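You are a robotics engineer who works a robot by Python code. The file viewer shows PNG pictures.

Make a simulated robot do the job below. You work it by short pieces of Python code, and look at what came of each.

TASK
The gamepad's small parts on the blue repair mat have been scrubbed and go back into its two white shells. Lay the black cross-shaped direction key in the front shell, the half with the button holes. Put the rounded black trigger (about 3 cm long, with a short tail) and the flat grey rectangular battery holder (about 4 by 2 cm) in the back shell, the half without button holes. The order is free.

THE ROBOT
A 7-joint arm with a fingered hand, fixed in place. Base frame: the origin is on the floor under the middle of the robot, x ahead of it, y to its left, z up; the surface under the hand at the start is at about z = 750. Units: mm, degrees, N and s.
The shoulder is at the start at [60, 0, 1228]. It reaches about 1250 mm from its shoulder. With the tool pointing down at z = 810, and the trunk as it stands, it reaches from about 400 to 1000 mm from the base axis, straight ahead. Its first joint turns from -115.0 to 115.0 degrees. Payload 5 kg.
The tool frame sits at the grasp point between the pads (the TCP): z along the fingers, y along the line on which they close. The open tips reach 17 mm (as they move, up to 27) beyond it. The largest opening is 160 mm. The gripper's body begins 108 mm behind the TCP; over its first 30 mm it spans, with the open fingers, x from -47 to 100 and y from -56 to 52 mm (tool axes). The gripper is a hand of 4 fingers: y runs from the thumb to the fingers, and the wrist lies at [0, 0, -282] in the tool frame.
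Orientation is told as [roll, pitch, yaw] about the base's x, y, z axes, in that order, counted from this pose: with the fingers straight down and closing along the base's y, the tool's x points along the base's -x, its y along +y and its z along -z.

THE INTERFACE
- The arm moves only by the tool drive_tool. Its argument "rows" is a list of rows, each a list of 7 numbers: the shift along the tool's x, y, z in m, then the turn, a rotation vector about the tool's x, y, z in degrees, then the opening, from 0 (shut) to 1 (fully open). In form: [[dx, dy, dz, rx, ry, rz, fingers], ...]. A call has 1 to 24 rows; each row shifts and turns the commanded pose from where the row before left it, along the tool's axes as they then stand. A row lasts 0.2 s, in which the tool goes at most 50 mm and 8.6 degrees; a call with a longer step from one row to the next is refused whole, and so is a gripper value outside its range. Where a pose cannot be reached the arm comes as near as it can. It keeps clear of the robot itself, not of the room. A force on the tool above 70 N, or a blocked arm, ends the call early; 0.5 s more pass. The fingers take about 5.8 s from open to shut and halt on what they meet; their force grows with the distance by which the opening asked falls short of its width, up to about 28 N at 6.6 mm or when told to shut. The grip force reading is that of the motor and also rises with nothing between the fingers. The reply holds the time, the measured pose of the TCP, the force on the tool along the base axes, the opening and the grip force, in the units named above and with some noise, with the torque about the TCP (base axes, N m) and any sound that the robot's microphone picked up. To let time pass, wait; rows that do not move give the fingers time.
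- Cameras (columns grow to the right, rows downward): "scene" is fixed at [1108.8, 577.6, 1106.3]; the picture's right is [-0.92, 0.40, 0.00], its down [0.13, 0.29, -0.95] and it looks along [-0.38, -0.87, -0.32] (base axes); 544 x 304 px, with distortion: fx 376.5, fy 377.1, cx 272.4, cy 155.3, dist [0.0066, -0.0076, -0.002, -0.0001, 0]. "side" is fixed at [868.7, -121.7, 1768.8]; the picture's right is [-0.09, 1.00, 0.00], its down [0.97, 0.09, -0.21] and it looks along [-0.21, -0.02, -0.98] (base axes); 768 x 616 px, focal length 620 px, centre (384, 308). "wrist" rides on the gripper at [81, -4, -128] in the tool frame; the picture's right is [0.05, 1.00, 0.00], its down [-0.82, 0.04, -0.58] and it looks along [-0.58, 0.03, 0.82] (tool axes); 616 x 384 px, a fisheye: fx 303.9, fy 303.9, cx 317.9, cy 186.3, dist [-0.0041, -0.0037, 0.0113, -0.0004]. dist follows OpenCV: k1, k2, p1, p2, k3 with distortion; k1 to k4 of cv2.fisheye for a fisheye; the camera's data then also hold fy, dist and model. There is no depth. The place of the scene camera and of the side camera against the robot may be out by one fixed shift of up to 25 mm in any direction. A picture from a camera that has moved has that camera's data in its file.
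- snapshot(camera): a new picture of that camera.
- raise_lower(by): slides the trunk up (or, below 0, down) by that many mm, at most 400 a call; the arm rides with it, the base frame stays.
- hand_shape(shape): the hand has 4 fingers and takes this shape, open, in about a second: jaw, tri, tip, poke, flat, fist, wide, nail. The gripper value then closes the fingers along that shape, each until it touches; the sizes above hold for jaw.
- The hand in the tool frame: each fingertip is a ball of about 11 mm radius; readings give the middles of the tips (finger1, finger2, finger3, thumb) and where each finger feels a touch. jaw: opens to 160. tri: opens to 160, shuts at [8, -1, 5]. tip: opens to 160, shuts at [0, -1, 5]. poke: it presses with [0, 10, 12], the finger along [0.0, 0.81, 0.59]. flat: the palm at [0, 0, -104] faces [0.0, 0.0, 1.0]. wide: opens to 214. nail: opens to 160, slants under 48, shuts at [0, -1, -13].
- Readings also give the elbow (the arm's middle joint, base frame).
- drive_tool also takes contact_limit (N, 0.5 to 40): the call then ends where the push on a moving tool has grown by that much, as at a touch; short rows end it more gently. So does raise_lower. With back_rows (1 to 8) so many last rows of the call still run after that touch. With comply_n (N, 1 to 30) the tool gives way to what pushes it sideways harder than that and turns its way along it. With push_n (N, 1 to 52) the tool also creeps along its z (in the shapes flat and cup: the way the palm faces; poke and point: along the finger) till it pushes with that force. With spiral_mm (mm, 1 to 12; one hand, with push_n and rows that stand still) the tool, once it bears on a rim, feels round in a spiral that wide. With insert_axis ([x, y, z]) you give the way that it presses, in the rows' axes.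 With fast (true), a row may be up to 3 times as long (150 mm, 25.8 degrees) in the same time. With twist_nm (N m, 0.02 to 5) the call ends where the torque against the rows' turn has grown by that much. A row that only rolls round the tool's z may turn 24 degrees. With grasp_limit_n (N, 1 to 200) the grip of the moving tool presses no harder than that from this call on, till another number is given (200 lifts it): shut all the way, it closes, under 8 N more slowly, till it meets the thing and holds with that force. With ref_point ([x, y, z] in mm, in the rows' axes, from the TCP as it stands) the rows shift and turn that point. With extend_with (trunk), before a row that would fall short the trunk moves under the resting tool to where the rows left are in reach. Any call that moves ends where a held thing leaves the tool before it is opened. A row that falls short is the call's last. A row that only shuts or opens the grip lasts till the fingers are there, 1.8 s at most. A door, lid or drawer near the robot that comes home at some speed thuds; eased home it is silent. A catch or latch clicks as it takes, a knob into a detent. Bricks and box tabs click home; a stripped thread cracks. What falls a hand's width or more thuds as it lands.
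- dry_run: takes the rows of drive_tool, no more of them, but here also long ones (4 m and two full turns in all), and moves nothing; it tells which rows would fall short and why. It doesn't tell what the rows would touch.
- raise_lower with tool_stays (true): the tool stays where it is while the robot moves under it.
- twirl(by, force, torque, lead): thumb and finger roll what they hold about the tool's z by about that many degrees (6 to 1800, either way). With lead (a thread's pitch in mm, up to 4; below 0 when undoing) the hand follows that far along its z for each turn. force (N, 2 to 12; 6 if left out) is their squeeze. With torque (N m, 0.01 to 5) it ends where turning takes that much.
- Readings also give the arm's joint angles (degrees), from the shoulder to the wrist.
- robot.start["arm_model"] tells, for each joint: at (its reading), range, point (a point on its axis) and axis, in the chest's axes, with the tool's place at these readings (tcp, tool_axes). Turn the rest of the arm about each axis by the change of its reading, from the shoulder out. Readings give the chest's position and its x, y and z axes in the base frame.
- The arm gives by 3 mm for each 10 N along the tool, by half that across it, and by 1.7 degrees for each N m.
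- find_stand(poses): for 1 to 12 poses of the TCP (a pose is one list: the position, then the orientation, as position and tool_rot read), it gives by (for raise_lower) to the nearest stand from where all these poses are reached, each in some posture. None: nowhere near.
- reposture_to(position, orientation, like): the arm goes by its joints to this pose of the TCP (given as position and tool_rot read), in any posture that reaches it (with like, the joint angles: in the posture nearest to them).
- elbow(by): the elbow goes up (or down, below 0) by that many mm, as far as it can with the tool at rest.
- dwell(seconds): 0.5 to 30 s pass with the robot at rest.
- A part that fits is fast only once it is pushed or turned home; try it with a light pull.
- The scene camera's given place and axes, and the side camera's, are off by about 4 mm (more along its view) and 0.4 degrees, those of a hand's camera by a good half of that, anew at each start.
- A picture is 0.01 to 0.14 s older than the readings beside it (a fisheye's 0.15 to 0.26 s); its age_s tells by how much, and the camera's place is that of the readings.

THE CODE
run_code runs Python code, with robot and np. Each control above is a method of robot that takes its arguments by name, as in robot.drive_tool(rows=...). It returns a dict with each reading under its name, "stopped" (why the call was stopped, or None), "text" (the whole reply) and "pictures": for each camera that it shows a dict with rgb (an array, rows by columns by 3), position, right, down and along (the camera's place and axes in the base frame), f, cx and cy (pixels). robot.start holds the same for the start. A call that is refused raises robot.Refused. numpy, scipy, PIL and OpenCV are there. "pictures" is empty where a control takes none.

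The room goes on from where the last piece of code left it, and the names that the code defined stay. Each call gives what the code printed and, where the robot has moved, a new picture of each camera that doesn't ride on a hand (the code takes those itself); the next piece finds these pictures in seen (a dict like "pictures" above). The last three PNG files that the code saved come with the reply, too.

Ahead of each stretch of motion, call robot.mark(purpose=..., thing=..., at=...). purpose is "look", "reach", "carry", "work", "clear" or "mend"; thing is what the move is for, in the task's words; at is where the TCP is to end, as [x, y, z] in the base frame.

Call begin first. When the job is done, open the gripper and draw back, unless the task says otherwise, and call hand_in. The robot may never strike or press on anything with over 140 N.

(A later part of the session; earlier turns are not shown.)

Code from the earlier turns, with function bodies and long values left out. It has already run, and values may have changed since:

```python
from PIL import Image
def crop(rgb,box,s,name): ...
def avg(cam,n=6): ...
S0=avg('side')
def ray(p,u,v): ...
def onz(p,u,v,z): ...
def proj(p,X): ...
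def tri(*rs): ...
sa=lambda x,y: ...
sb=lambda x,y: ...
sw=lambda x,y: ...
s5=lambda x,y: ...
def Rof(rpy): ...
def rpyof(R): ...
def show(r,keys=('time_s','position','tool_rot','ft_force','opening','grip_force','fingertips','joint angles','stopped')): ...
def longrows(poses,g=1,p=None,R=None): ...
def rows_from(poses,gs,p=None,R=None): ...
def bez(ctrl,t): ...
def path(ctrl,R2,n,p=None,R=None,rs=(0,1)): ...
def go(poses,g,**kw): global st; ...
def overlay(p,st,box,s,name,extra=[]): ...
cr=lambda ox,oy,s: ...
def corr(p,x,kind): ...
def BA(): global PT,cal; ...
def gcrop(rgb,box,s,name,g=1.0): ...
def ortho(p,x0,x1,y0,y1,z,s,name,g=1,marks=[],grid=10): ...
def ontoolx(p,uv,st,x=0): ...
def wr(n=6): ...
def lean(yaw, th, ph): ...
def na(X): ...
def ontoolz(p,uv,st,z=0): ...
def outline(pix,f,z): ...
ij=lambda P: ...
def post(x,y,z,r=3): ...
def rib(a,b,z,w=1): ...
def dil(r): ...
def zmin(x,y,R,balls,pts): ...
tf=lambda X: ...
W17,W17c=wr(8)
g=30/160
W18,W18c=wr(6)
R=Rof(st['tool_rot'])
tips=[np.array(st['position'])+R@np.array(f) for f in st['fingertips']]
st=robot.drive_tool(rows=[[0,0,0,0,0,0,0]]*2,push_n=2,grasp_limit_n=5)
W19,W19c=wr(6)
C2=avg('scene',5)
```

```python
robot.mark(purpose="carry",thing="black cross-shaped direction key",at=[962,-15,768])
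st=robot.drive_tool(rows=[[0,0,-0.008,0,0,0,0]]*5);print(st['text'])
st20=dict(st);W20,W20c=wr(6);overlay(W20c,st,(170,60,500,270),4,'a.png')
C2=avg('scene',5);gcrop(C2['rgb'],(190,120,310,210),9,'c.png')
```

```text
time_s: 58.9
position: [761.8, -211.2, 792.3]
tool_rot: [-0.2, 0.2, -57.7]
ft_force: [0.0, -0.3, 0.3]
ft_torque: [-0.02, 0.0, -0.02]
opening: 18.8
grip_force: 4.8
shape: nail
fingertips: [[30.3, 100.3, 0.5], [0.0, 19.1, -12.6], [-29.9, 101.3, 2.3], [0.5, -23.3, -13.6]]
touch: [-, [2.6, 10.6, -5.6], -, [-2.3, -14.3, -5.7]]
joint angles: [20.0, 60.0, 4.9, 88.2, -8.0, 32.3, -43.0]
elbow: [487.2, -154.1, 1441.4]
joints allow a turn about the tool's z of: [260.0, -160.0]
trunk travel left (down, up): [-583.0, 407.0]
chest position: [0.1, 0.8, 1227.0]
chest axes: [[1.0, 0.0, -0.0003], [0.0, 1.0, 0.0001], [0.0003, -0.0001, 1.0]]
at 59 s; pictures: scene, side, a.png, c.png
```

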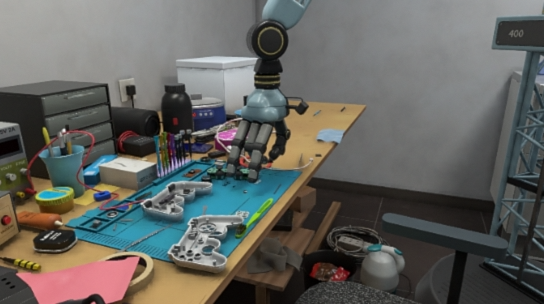

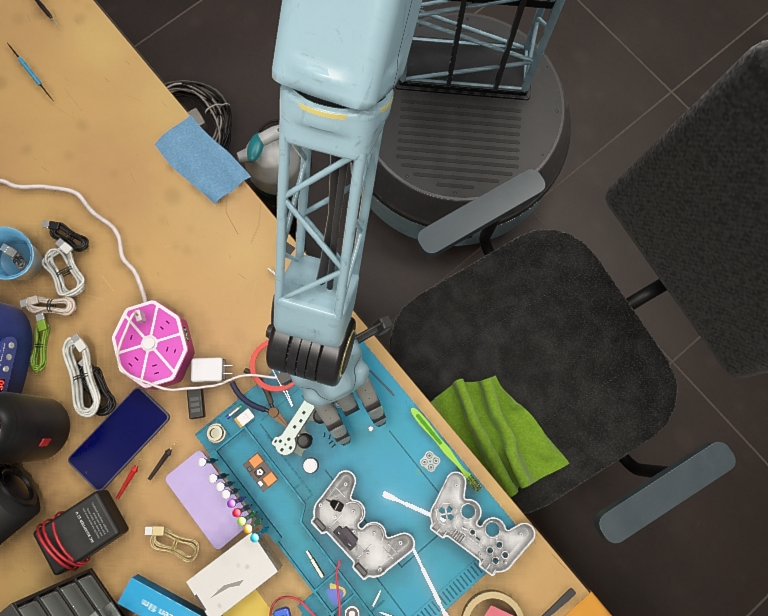

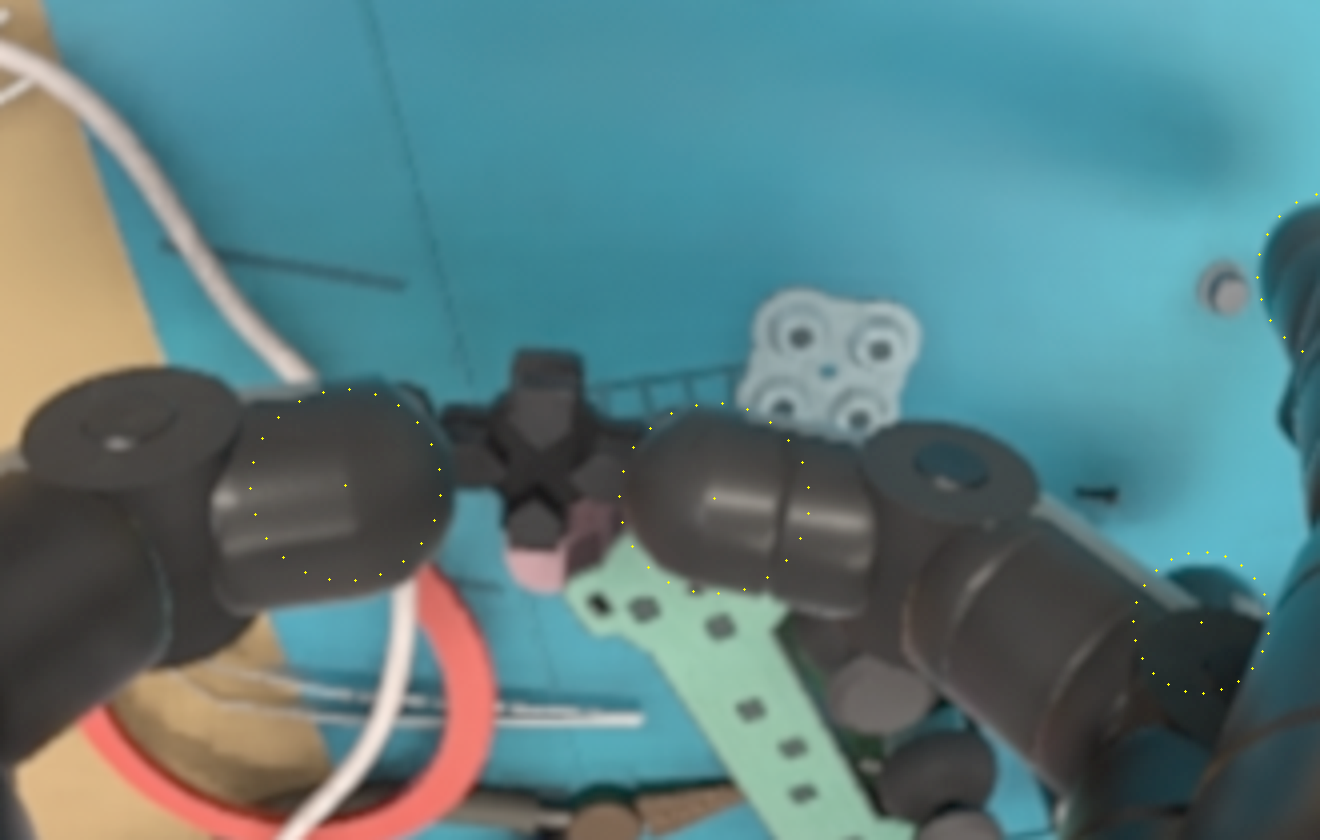

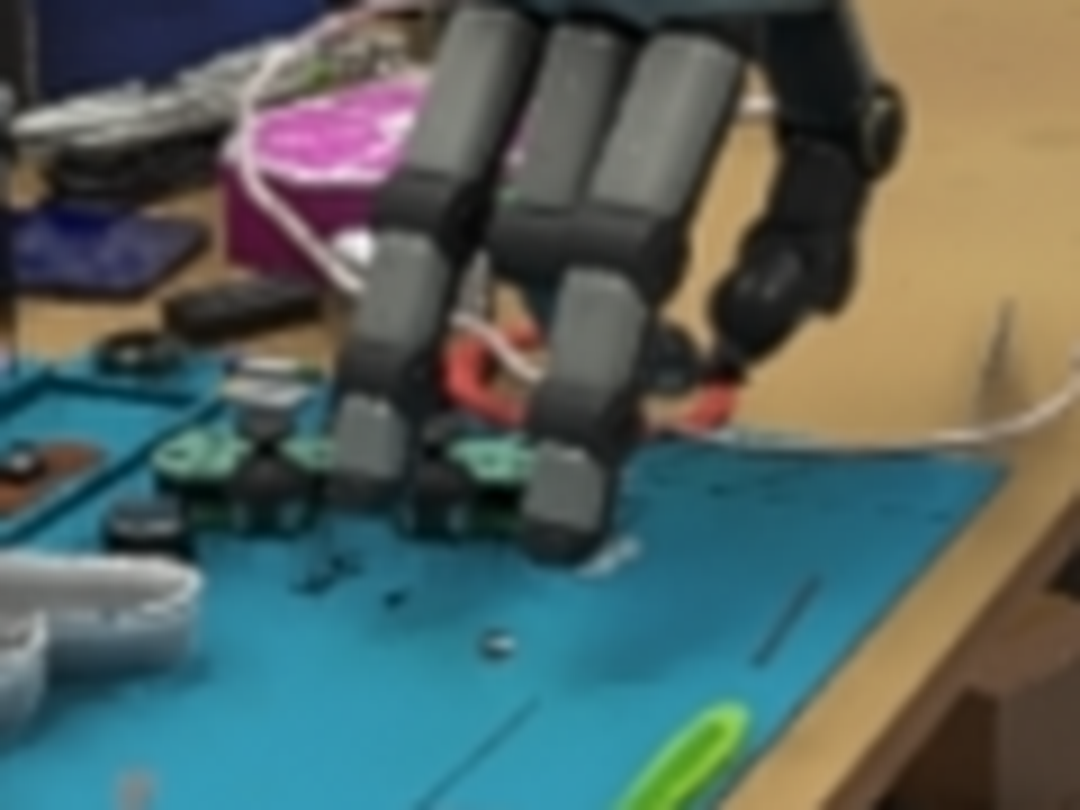

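```python
Rp=Rof([0,0,62])
ps=path([[775,-195,845],[945,-30,845],[961,-14.5,797]],Rp,21,rs=(0.02,.97))
d=robot.dry_run(rows=rows_from(ps+[(np.array([963,-14,765.]),Rp)],[0]*22))['text'];print(d)
if d.startswith('every'):
    go(ps,0)
    st21=dict(st);W21,W21c=wr(8);overlay(W21c,st,(170,50,450,290),5,'a.png')
    R=Rof(st['tool_rot']);tips=[np.array(st['position'])+R@np.array(f) for f in st['fingertips']+[[0,-1.5,0]]];print(tips)
    ortho(W21c,890,1020,-70,60,756,8,'b.png',.9,marks=[(t[0],t[1],11) for t in tips])
    C2=avg('scene',5);overlay(corr(C2,cal,'C'),st,(150,160,300,280),7,'c.png')
```

```text
every row is in reach
fingertips at the last pose, as now bent (base frame): [[861.0, 7.0, 763.0], [946.0, -5.0, 776.0], [888.0, 60.0, 762.0], [983.0, -25.0, 778.0]]
time_s: 63.5
position: [961.2, -14.3, 796.6]
tool_rot: [-0.3, 0.3, 61.8]
ft_force: [-0.3, 0.3, 0.0]
ft_torque: [-0.01, 0.0, 0.0]
opening: 18.8
grip_force: 5.5
shape: nail
fingertips: [[30.3, 100.3, 0.5], [0.0, 19.1, -12.6], [-29.9, 101.3, 2.3], [0.5, -23.3, -13.6]]
touch: [-, [2.4, 11.4, -5.9], -, [-2.4, -14.4, -5.8]]
joint angles: [12.6, 79.6, 30.9, 48.0, -36.2, 59.5, -137.9]
elbow: [552.3, -84.8, 1280.8]
joints allow a turn about the tool's z of: [340.0, -40.0]
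trunk travel left (down, up): [-583.0, 407.0]
chest position: [0.0, 1.1, 1227.1]
chest axes: [[1.0, 0.0, -0.0002], [0.0, 1.0, -0.0002], [0.0002, 0.0002, 1.0]]
[array([858.5,   6.4, 795.7]), array([944.3,  -5.2, 809.1]), array([886.1,  59.9, 793.6]), array([981.5, -25.7, 810.3]), array([962.5, -15. , 796.6])]
at 63 s; pictures: scene, side, a.png, b.png, c.png
```

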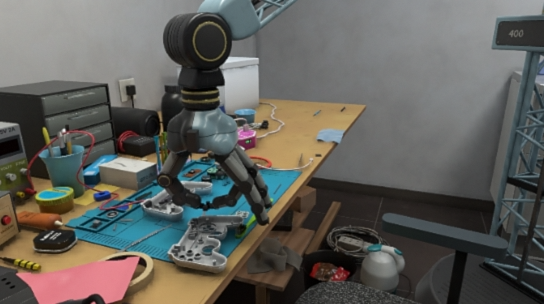

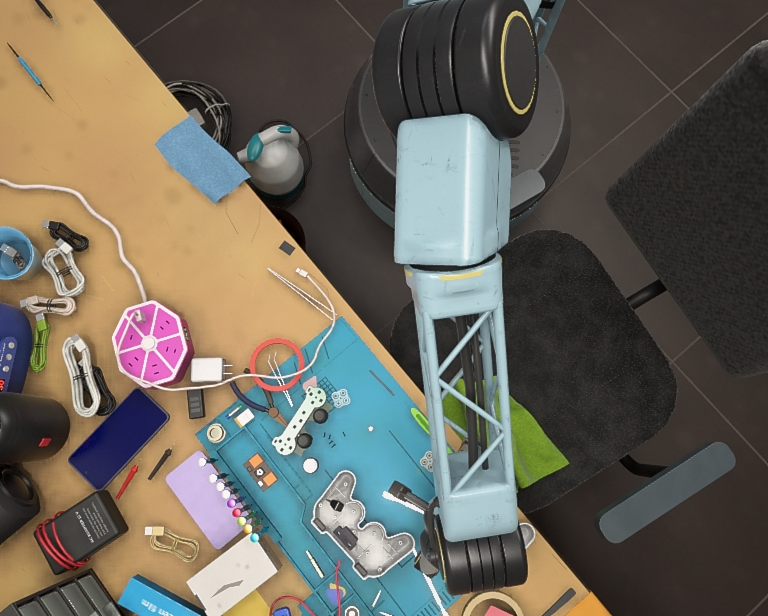

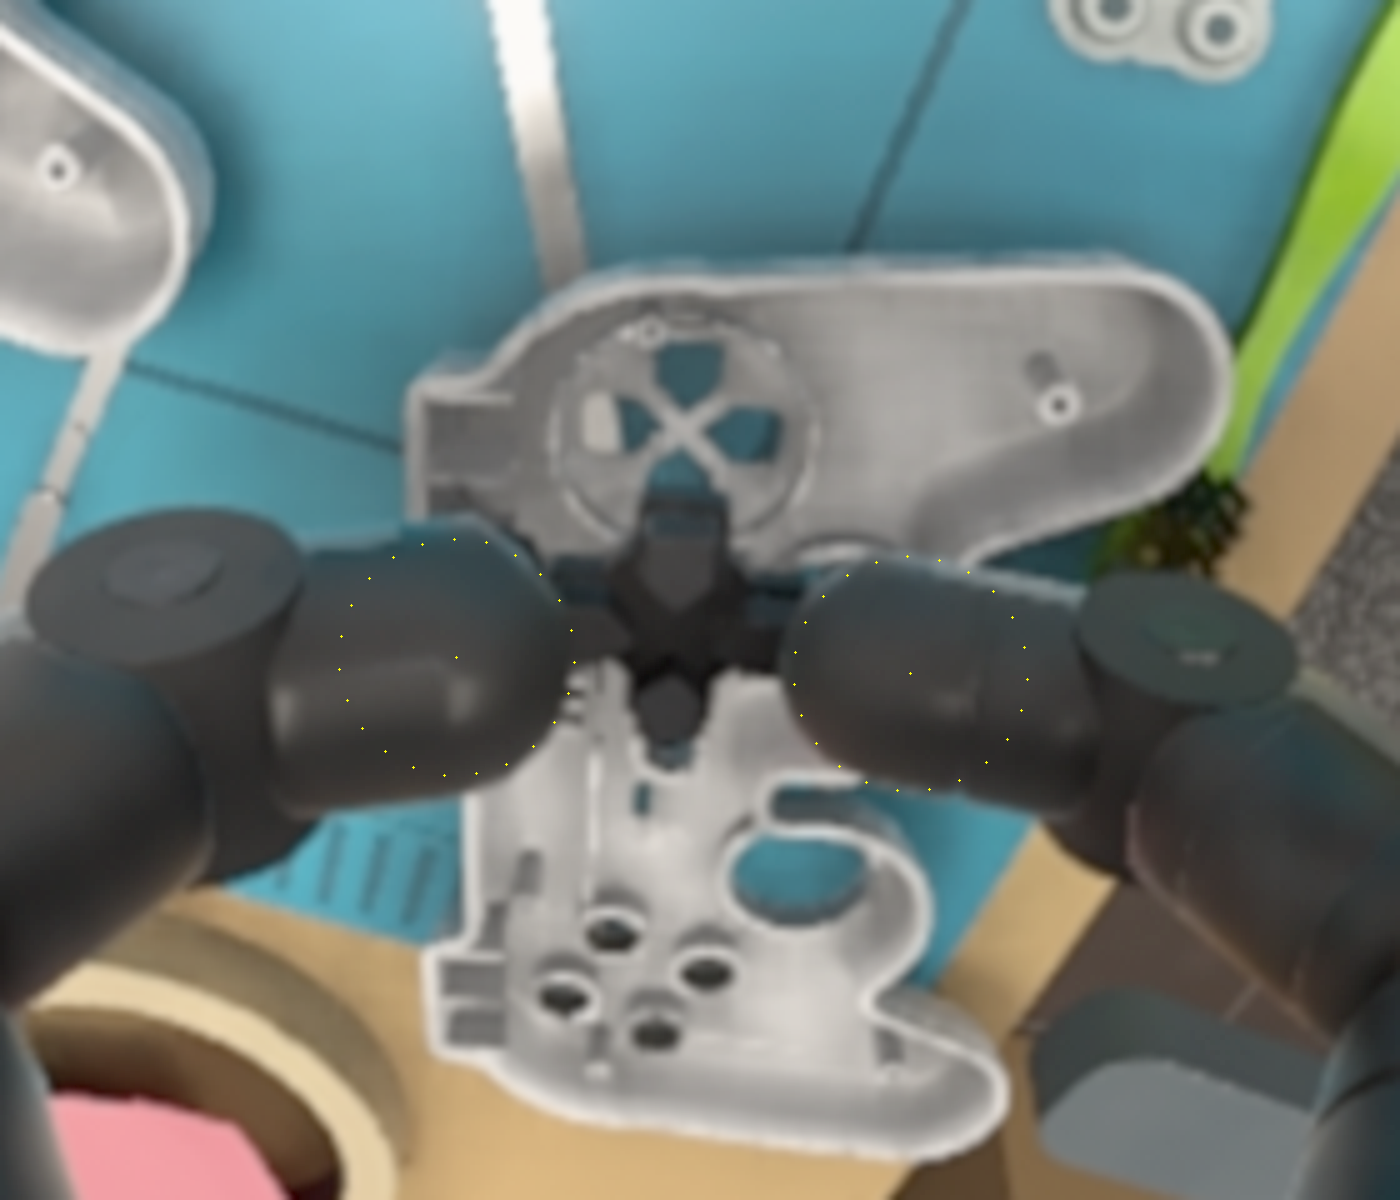

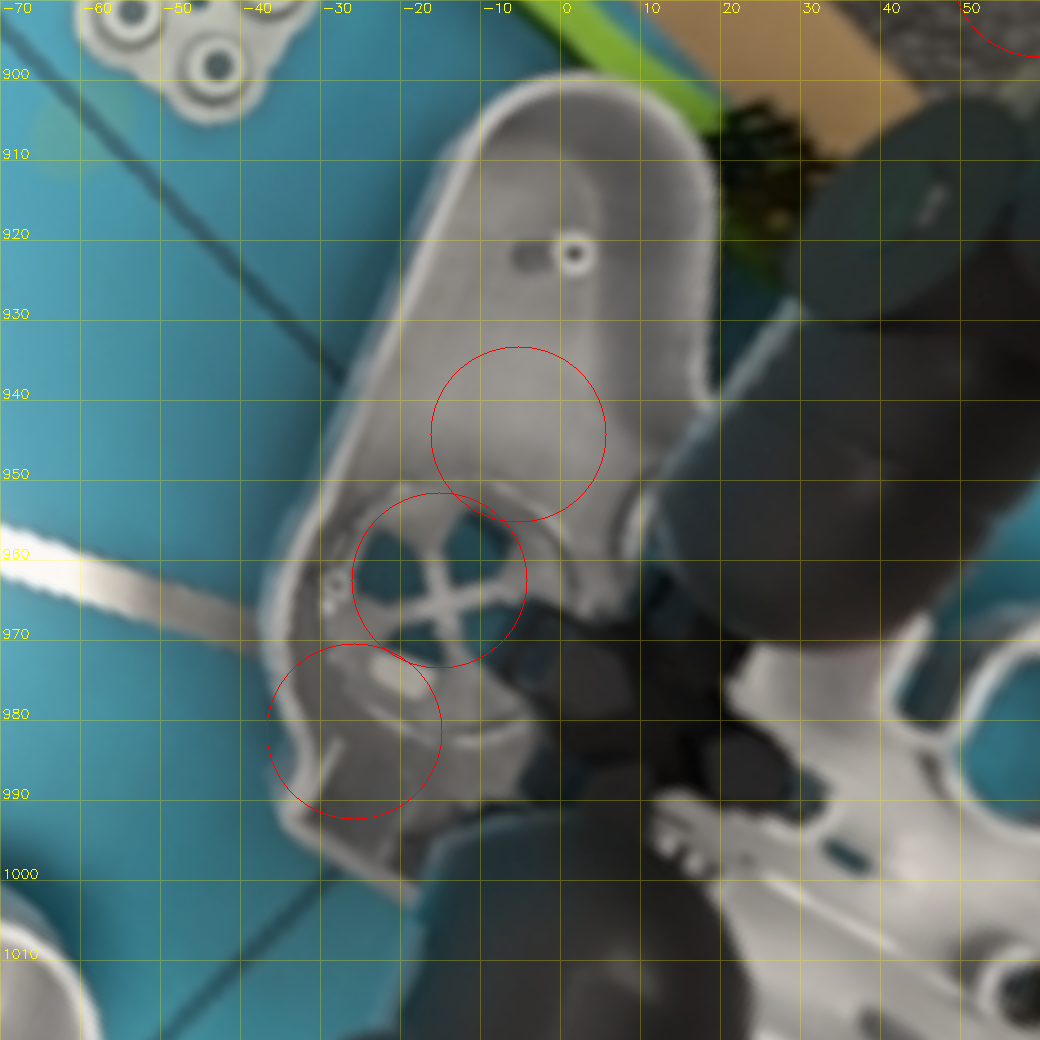

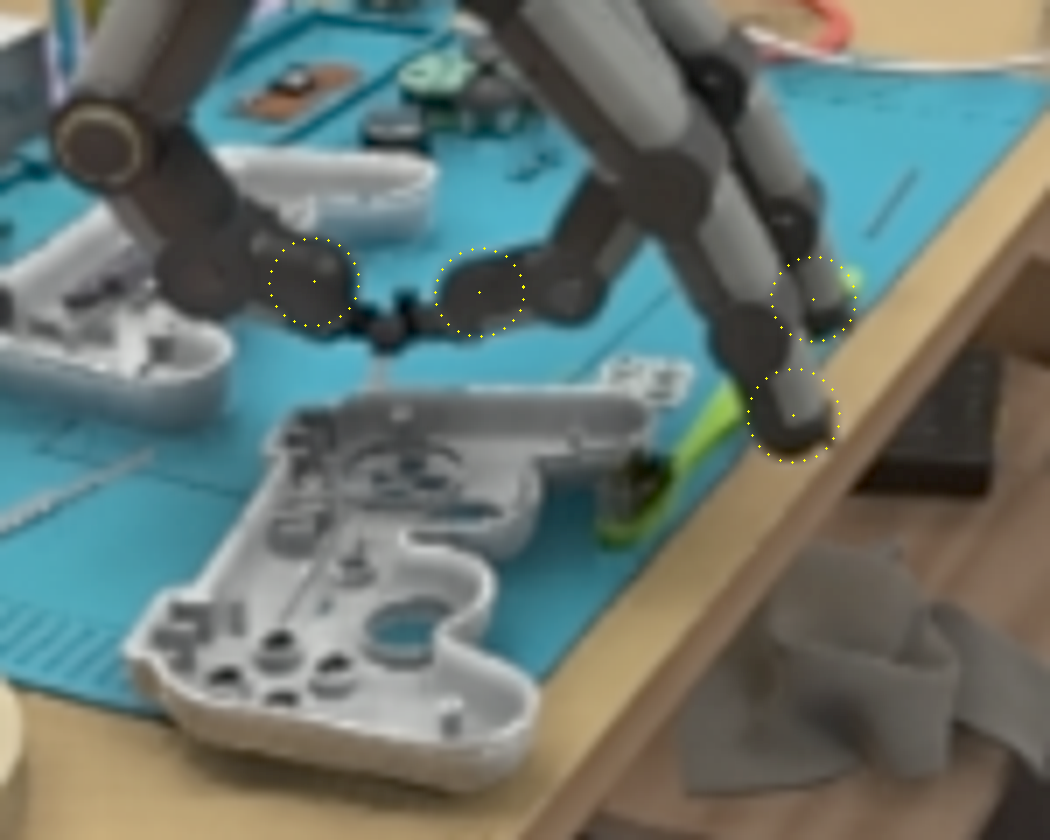

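```python
p=np.array(st['position']);R=Rof(st['tool_rot']);q=p+[2.6,0.6,0];q[2]=767
robot.mark(purpose="carry",thing="black cross-shaped direction key",at=[float(v) for v in q])
go(path([q+[0,0,16],q],R,9),0,contact_limit=1.6)
W22,W22c=wr(8);overlay(W22c,st,(170,50,450,290),5,'a.png')
R=Rof(st['tool_rot']);tips=[np.array(st['position'])+R@np.array(f) for f in [[0,-1.5,0]]];print(tips)
ortho(W22c,890,1020,-70,60,758,8,'b.png',.7,marks=[(t[0],t[1],15.5) for t in tips])
C2=avg('scene',5);overlay(corr(C2,cal,'C'),st,(150,160,300,280),7,'c.png')
```

```text
time_s: 65.6
position: [961.8, -14.3, 767.0]
tool_rot: [-0.3, 0.2, 61.7]
ft_force: [0.0, -0.5, 0.0]
ft_torque: [0.01, -0.03, 0.01]
opening: 18.8
grip_force: 5.4
shape: nail
fingertips: [[30.3, 100.3, 0.5], [0.0, 19.1, -12.6], [-29.9, 101.3, 2.3], [0.5, -23.3, -13.6]]
touch: [-, [1.9, 11.3, -5.8], -, [-1.5, -15.5, -5.5]]
joint angles: [11.9, 82.4, 30.5, 45.5, -36.3, 58.7, -138.4]
elbow: [554.6, -80.8, 1255.0]
joints allow a turn about the tool's z of: [340.0, -40.0]
trunk travel left (down, up): [-583.0, 407.0]
chest position: [0.0, 0.9, 1227.1]
chest axes: [[1.0, 0.0, -0.0002], [0.0, 1.0, 0.0], [0.0002, 0.0, 1.0]]
[array([963.1, -15. , 767. ])]
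at 66 s; pictures: scene, side, a.png, b.png, c.png
```

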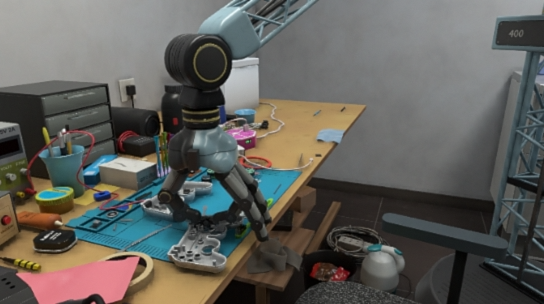

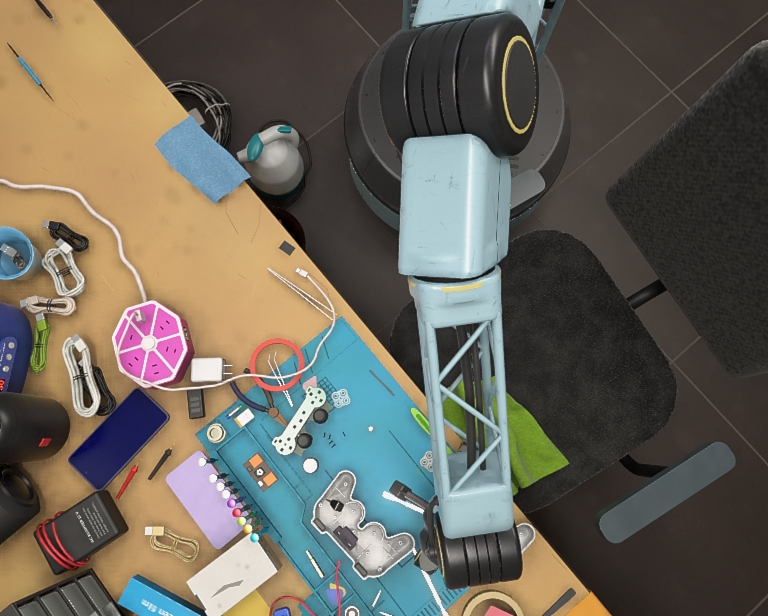

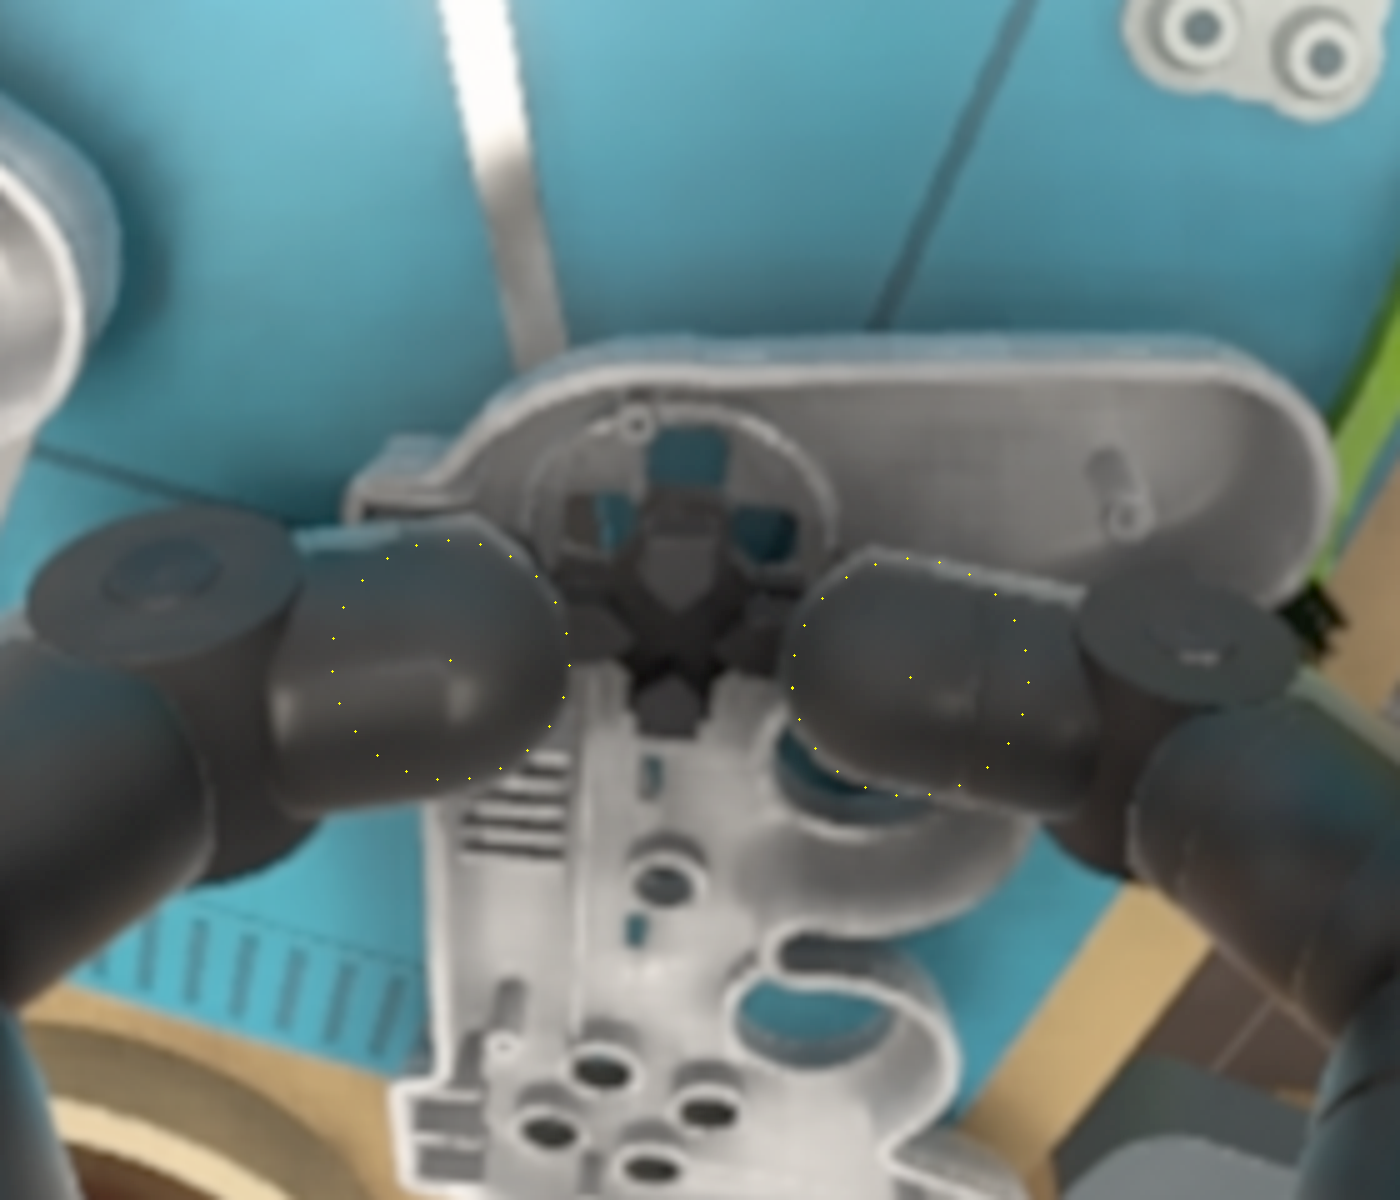

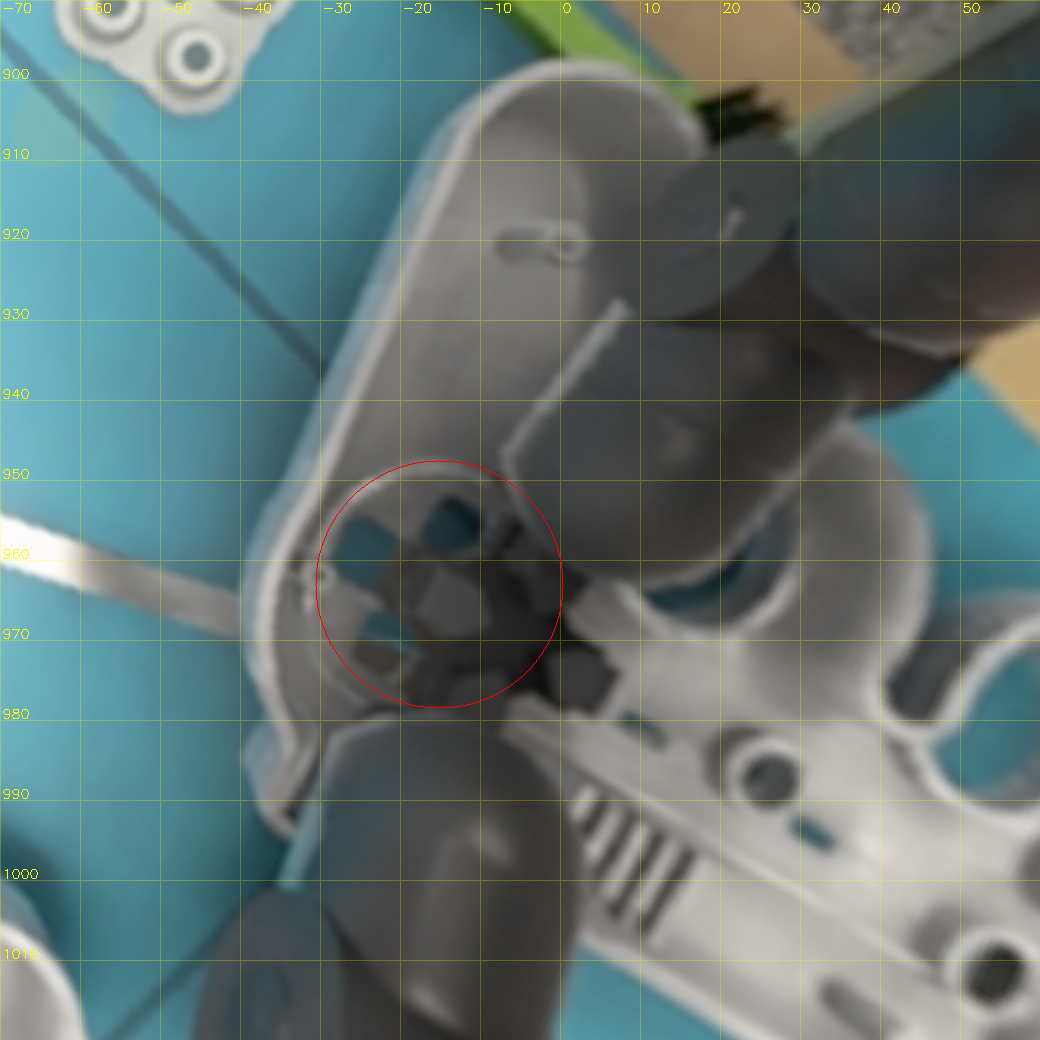

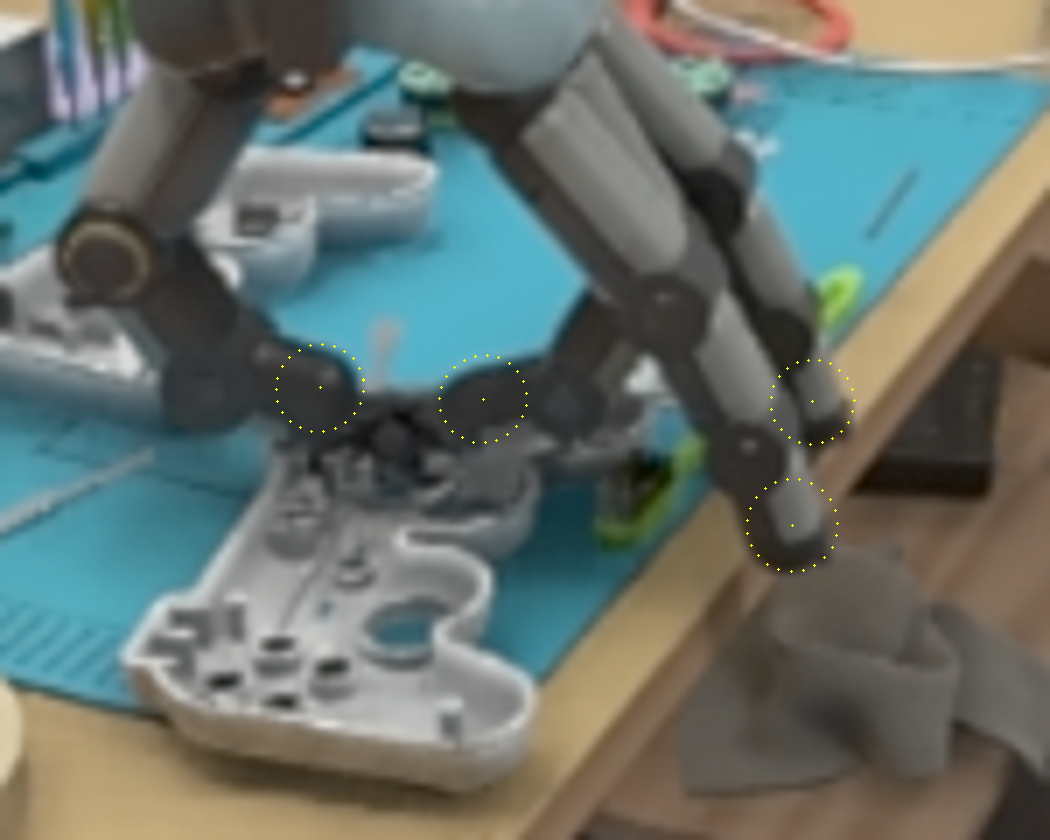

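```python
robot.mark(purpose="clear",thing="black cross-shaped direction key",at=[800,-60,930])
st=robot.drive_tool(rows=[[0,0,-0.001,0,0,0,0]]+[[0,0,0,0,0,0,29/160]]*3);print(st['text'])
W23,W23c=wr(8);overlay(W23c,st,(170,50,450,290),5,'a.png')
C2=avg('scene',5);gcrop(C2['rgb'],(150,160,300,280),7,'c.png',.8)
```

```text
time_s: 67.5
position: [961.9, -14.3, 767.4]
tool_rot: [-0.4, 0.1, 61.7]
ft_force: [0.1, 0.0, 0.4]
mean force: [0.13, 0.29, 0.54]
ft_torque: [0.0, -0.01, -0.03]
opening: 27.6
grip_force: 0.1
shape: nail
fingertips: [[30.3, 100.3, 0.5], [0.0, 25.6, -12.0], [-29.9, 101.3, 2.3], [0.1, -27.6, -14.0]]
touch: [-, -, -, [0.4, -34.2, -3.2]]
joint angles: [11.9, 82.3, 30.5, 45.6, -36.4, 58.7, -138.3]
elbow: [552.1, -79.8, 1258.1]
joints allow a turn about the tool's z of: [340.0, -40.0]
trunk travel left (down, up): [-583.0, 407.0]
chest position: [0.0, 0.9, 1227.1]
chest axes: [[1.0, 0.0, -0.0001], [0.0, 1.0, 0.0], [0.0001, 0.0, 1.0]]
at 68 s; pictures: scene, side, a.png, c.png
```

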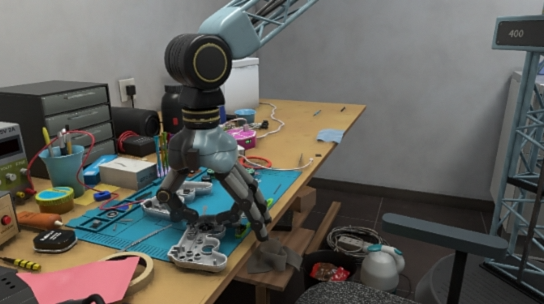

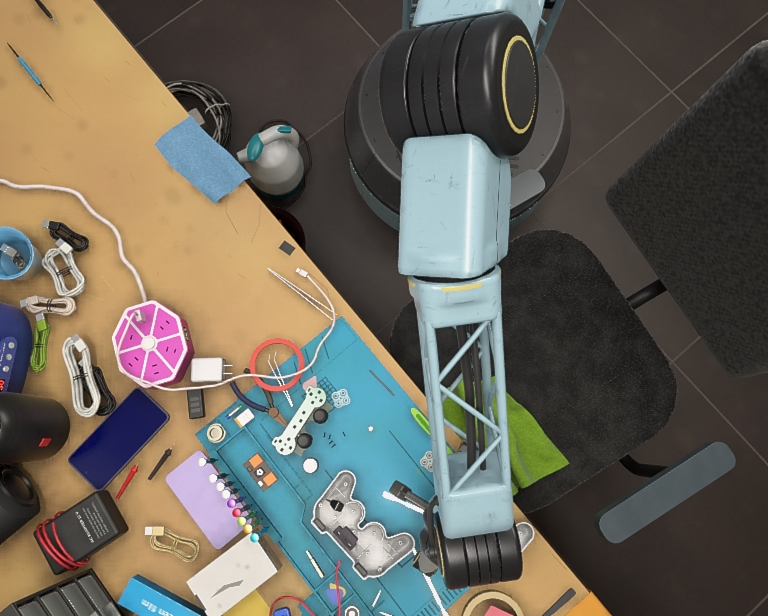

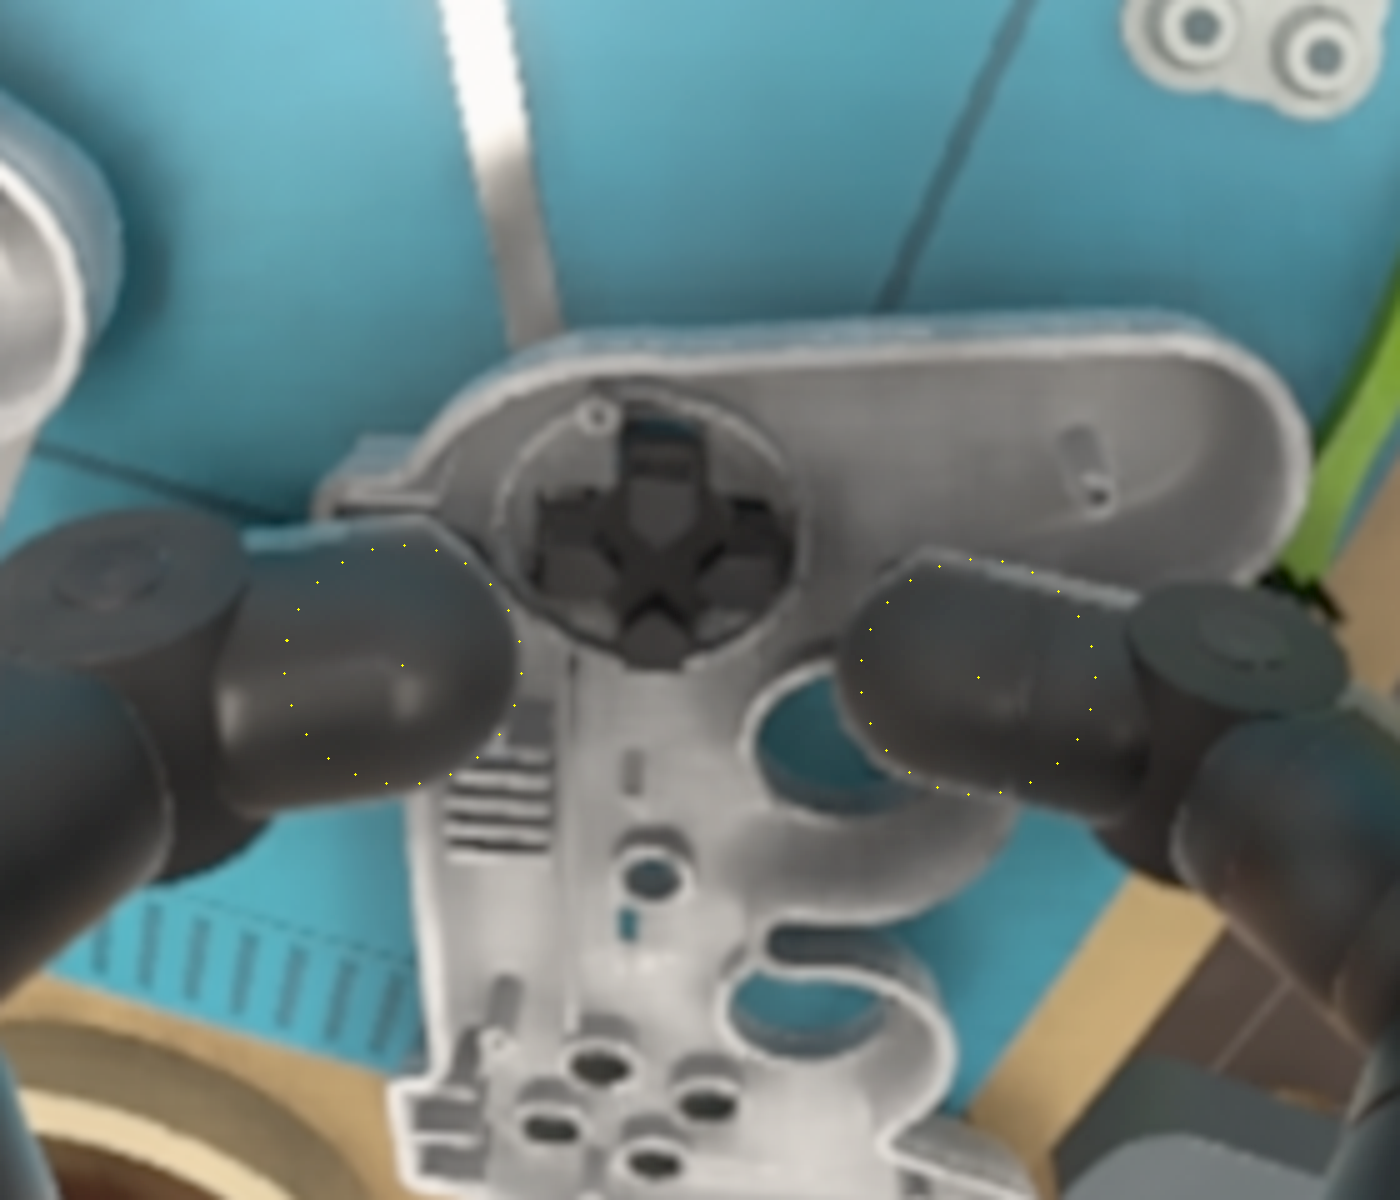

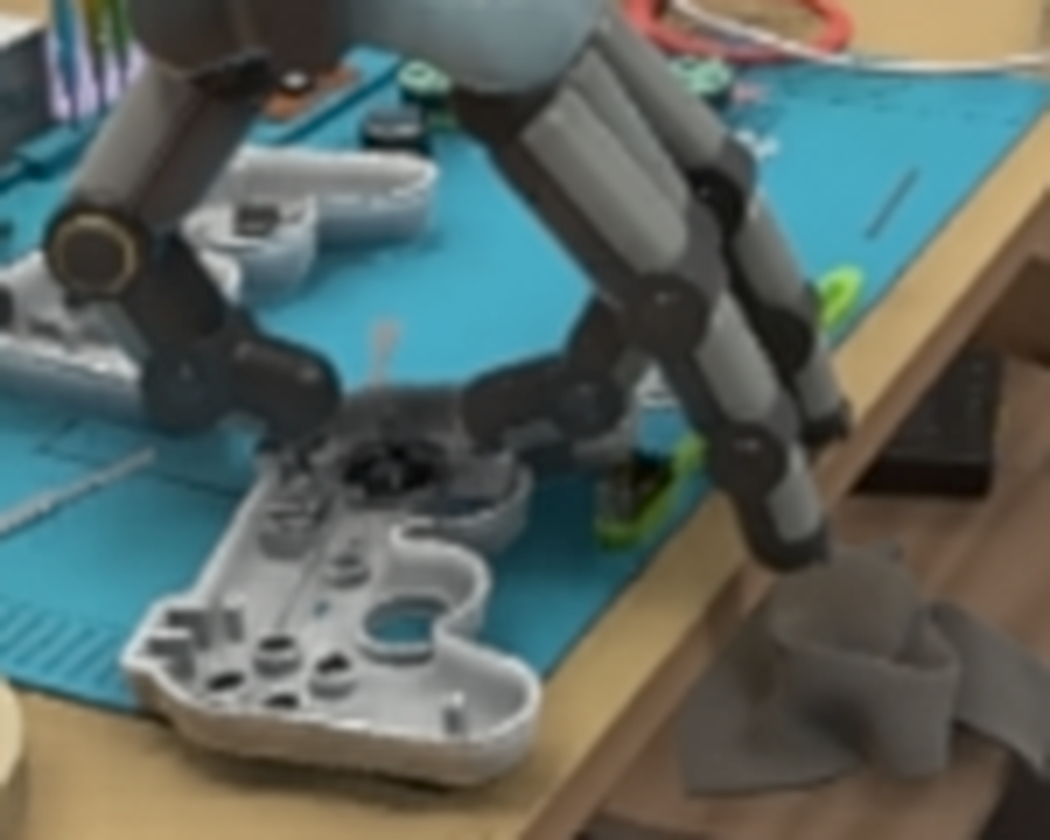

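```python
p=np.array(st['position']);R=Rof(st['tool_rot'])
ps=[(p+[0,0,h],R) for h in(1.5,3.5,6.5,12,21,34)]
c=[p+[0,0,34],p+[-5,0,125],np.array([770,-70,930.])]
for u in np.arange(1,14)/13:
    s=(-2*u**3+3*u*u)+1.1*(u**3-2*u*u+u)
    ps.append((bez(c,s),Rof([0,0,61.7-16*s])))
robot.mark(purpose="clear",thing="black cross-shaped direction key",at=[770,-70,930])
go(ps,[29/160]*7+[1]*12)
S3=avg('side',10);C3=avg('scene',10)
a=np.array(Image.fromarray(S0['rgb']).crop((260,330,550,600)).resize((725,675),Image.BICUBIC));b=np.array(Image.fromarray(S3['rgb']).crop((260,330,550,600)).resize((725,675),Image.BICUBIC))
Image.fromarray(np.hstack([a,b])).save('a.png')
gcrop(S3['rgb'],(300,455,550,590),5,'b.png',1.1)
gcrop(C3['rgb'],(130,160,290,285),7,'c.png',.9)
```

```text
time_s: 71.7
position: [772.3, -70.7, 929.8]
tool_rot: [0.2, 0.3, 46.1]
ft_force: [-0.2, -0.6, 0.6]
ft_torque: [0.03, 0.01, 0.03]
opening: 159.8
grip_force: 0.1
shape: nail
fingertips: [[29.3, 124.1, -14.8], [-0.3, 90.7, 5.6], [-29.4, 123.9, -13.7], [0.5, -93.3, 4.2]]
joint angles: [25.9, 50.3, 29.5, 94.4, -33.0, 44.5, -117.2]
elbow: [435.7, -158.2, 1517.8]
joints allow a turn about the tool's z of: [360.0, -70.0]
trunk travel left (down, up): [-583.0, 407.0]
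chest position: [-0.2, 0.8, 1227.3]
chest axes: [[1.0, 0.0, 0.0], [0.0, 1.0, 0.0001], [0.0, -0.0001, 1.0]]
at 72 s; pictures: scene, side, a.png, b.png, c.png
```

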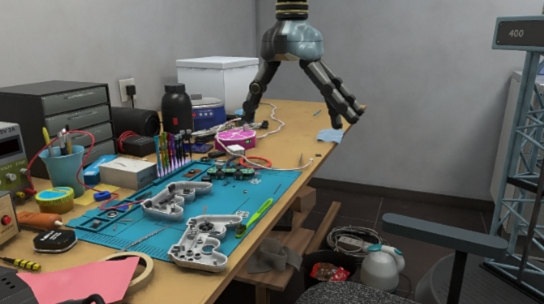

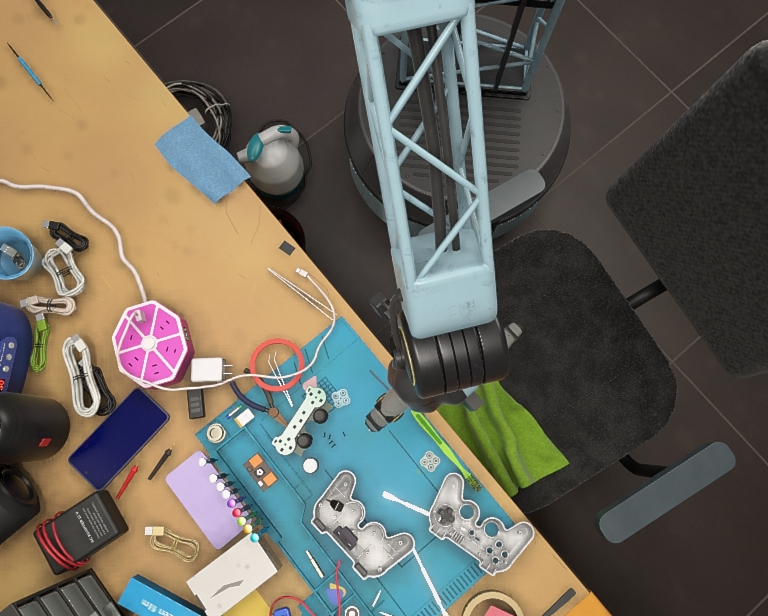

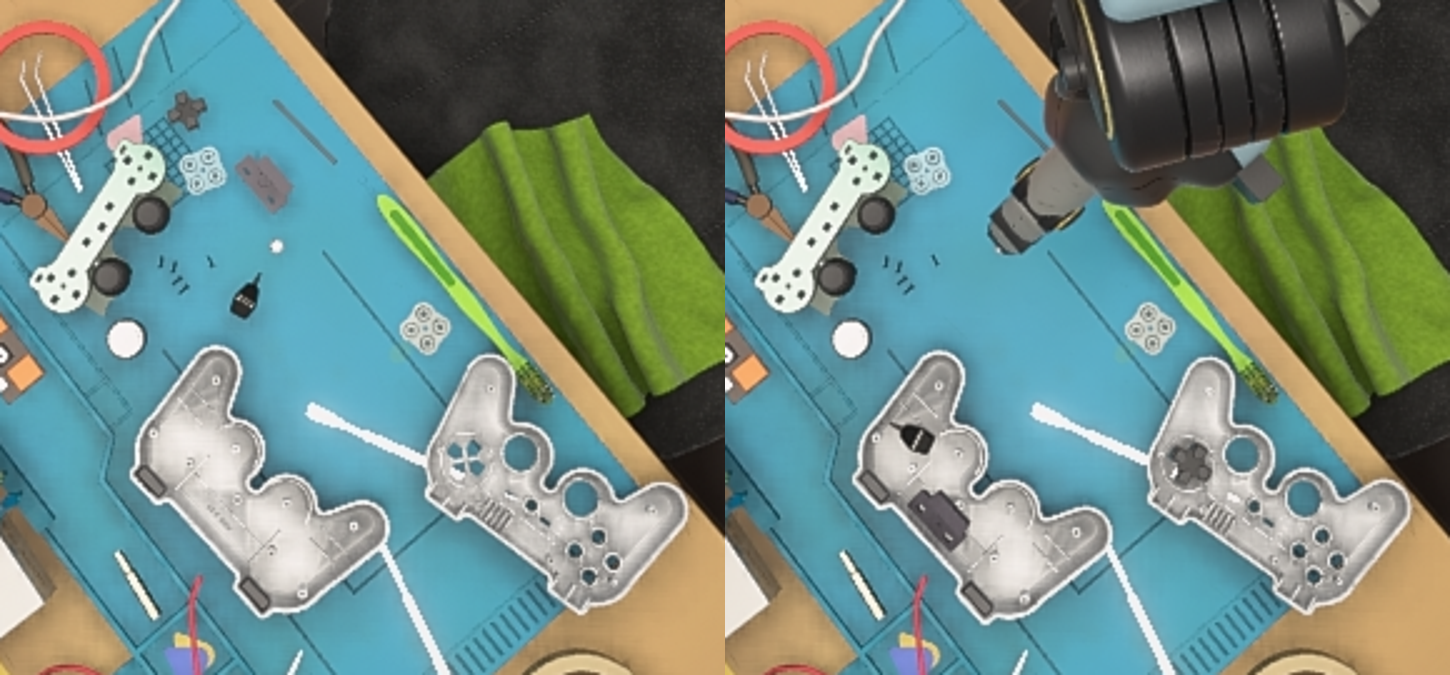

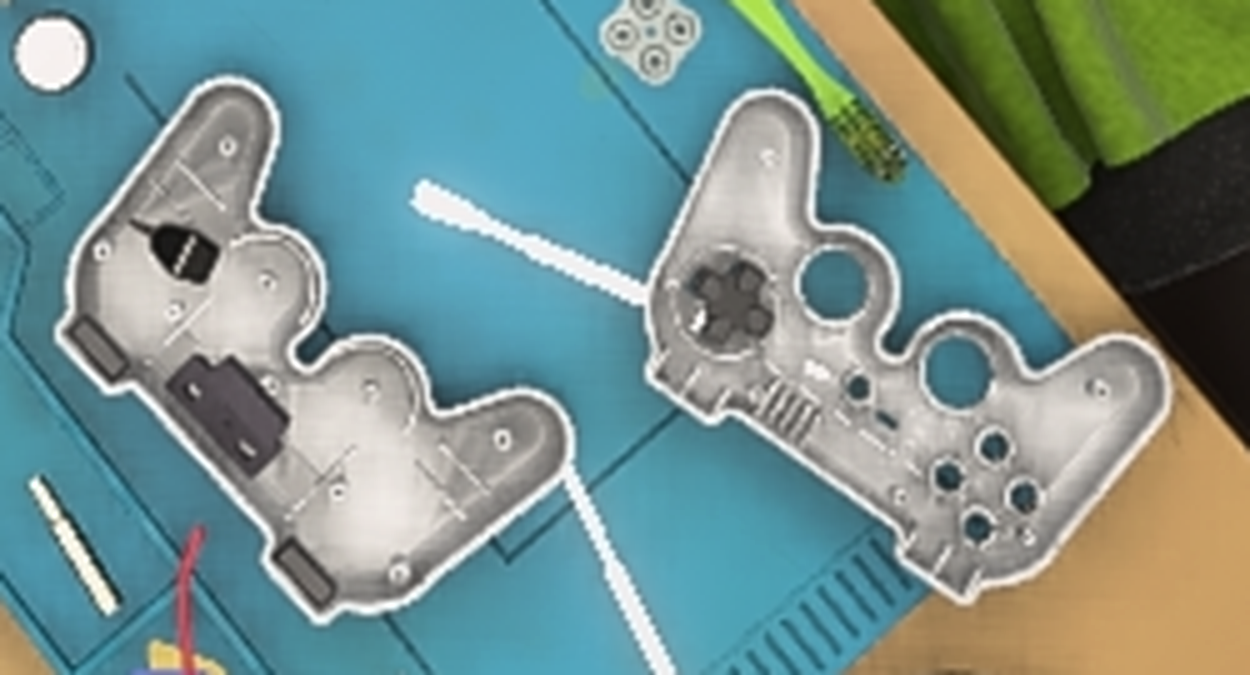

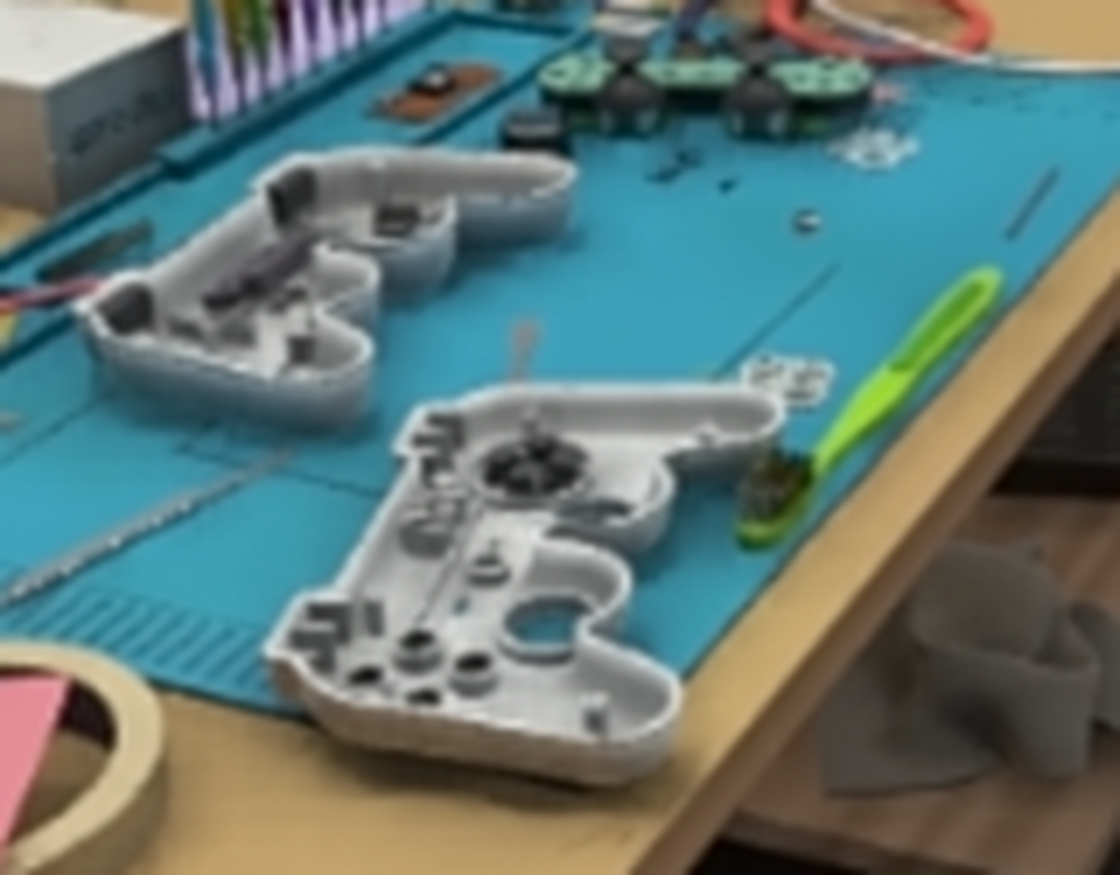

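Request:
hand_in()

```text
Handed in.
```

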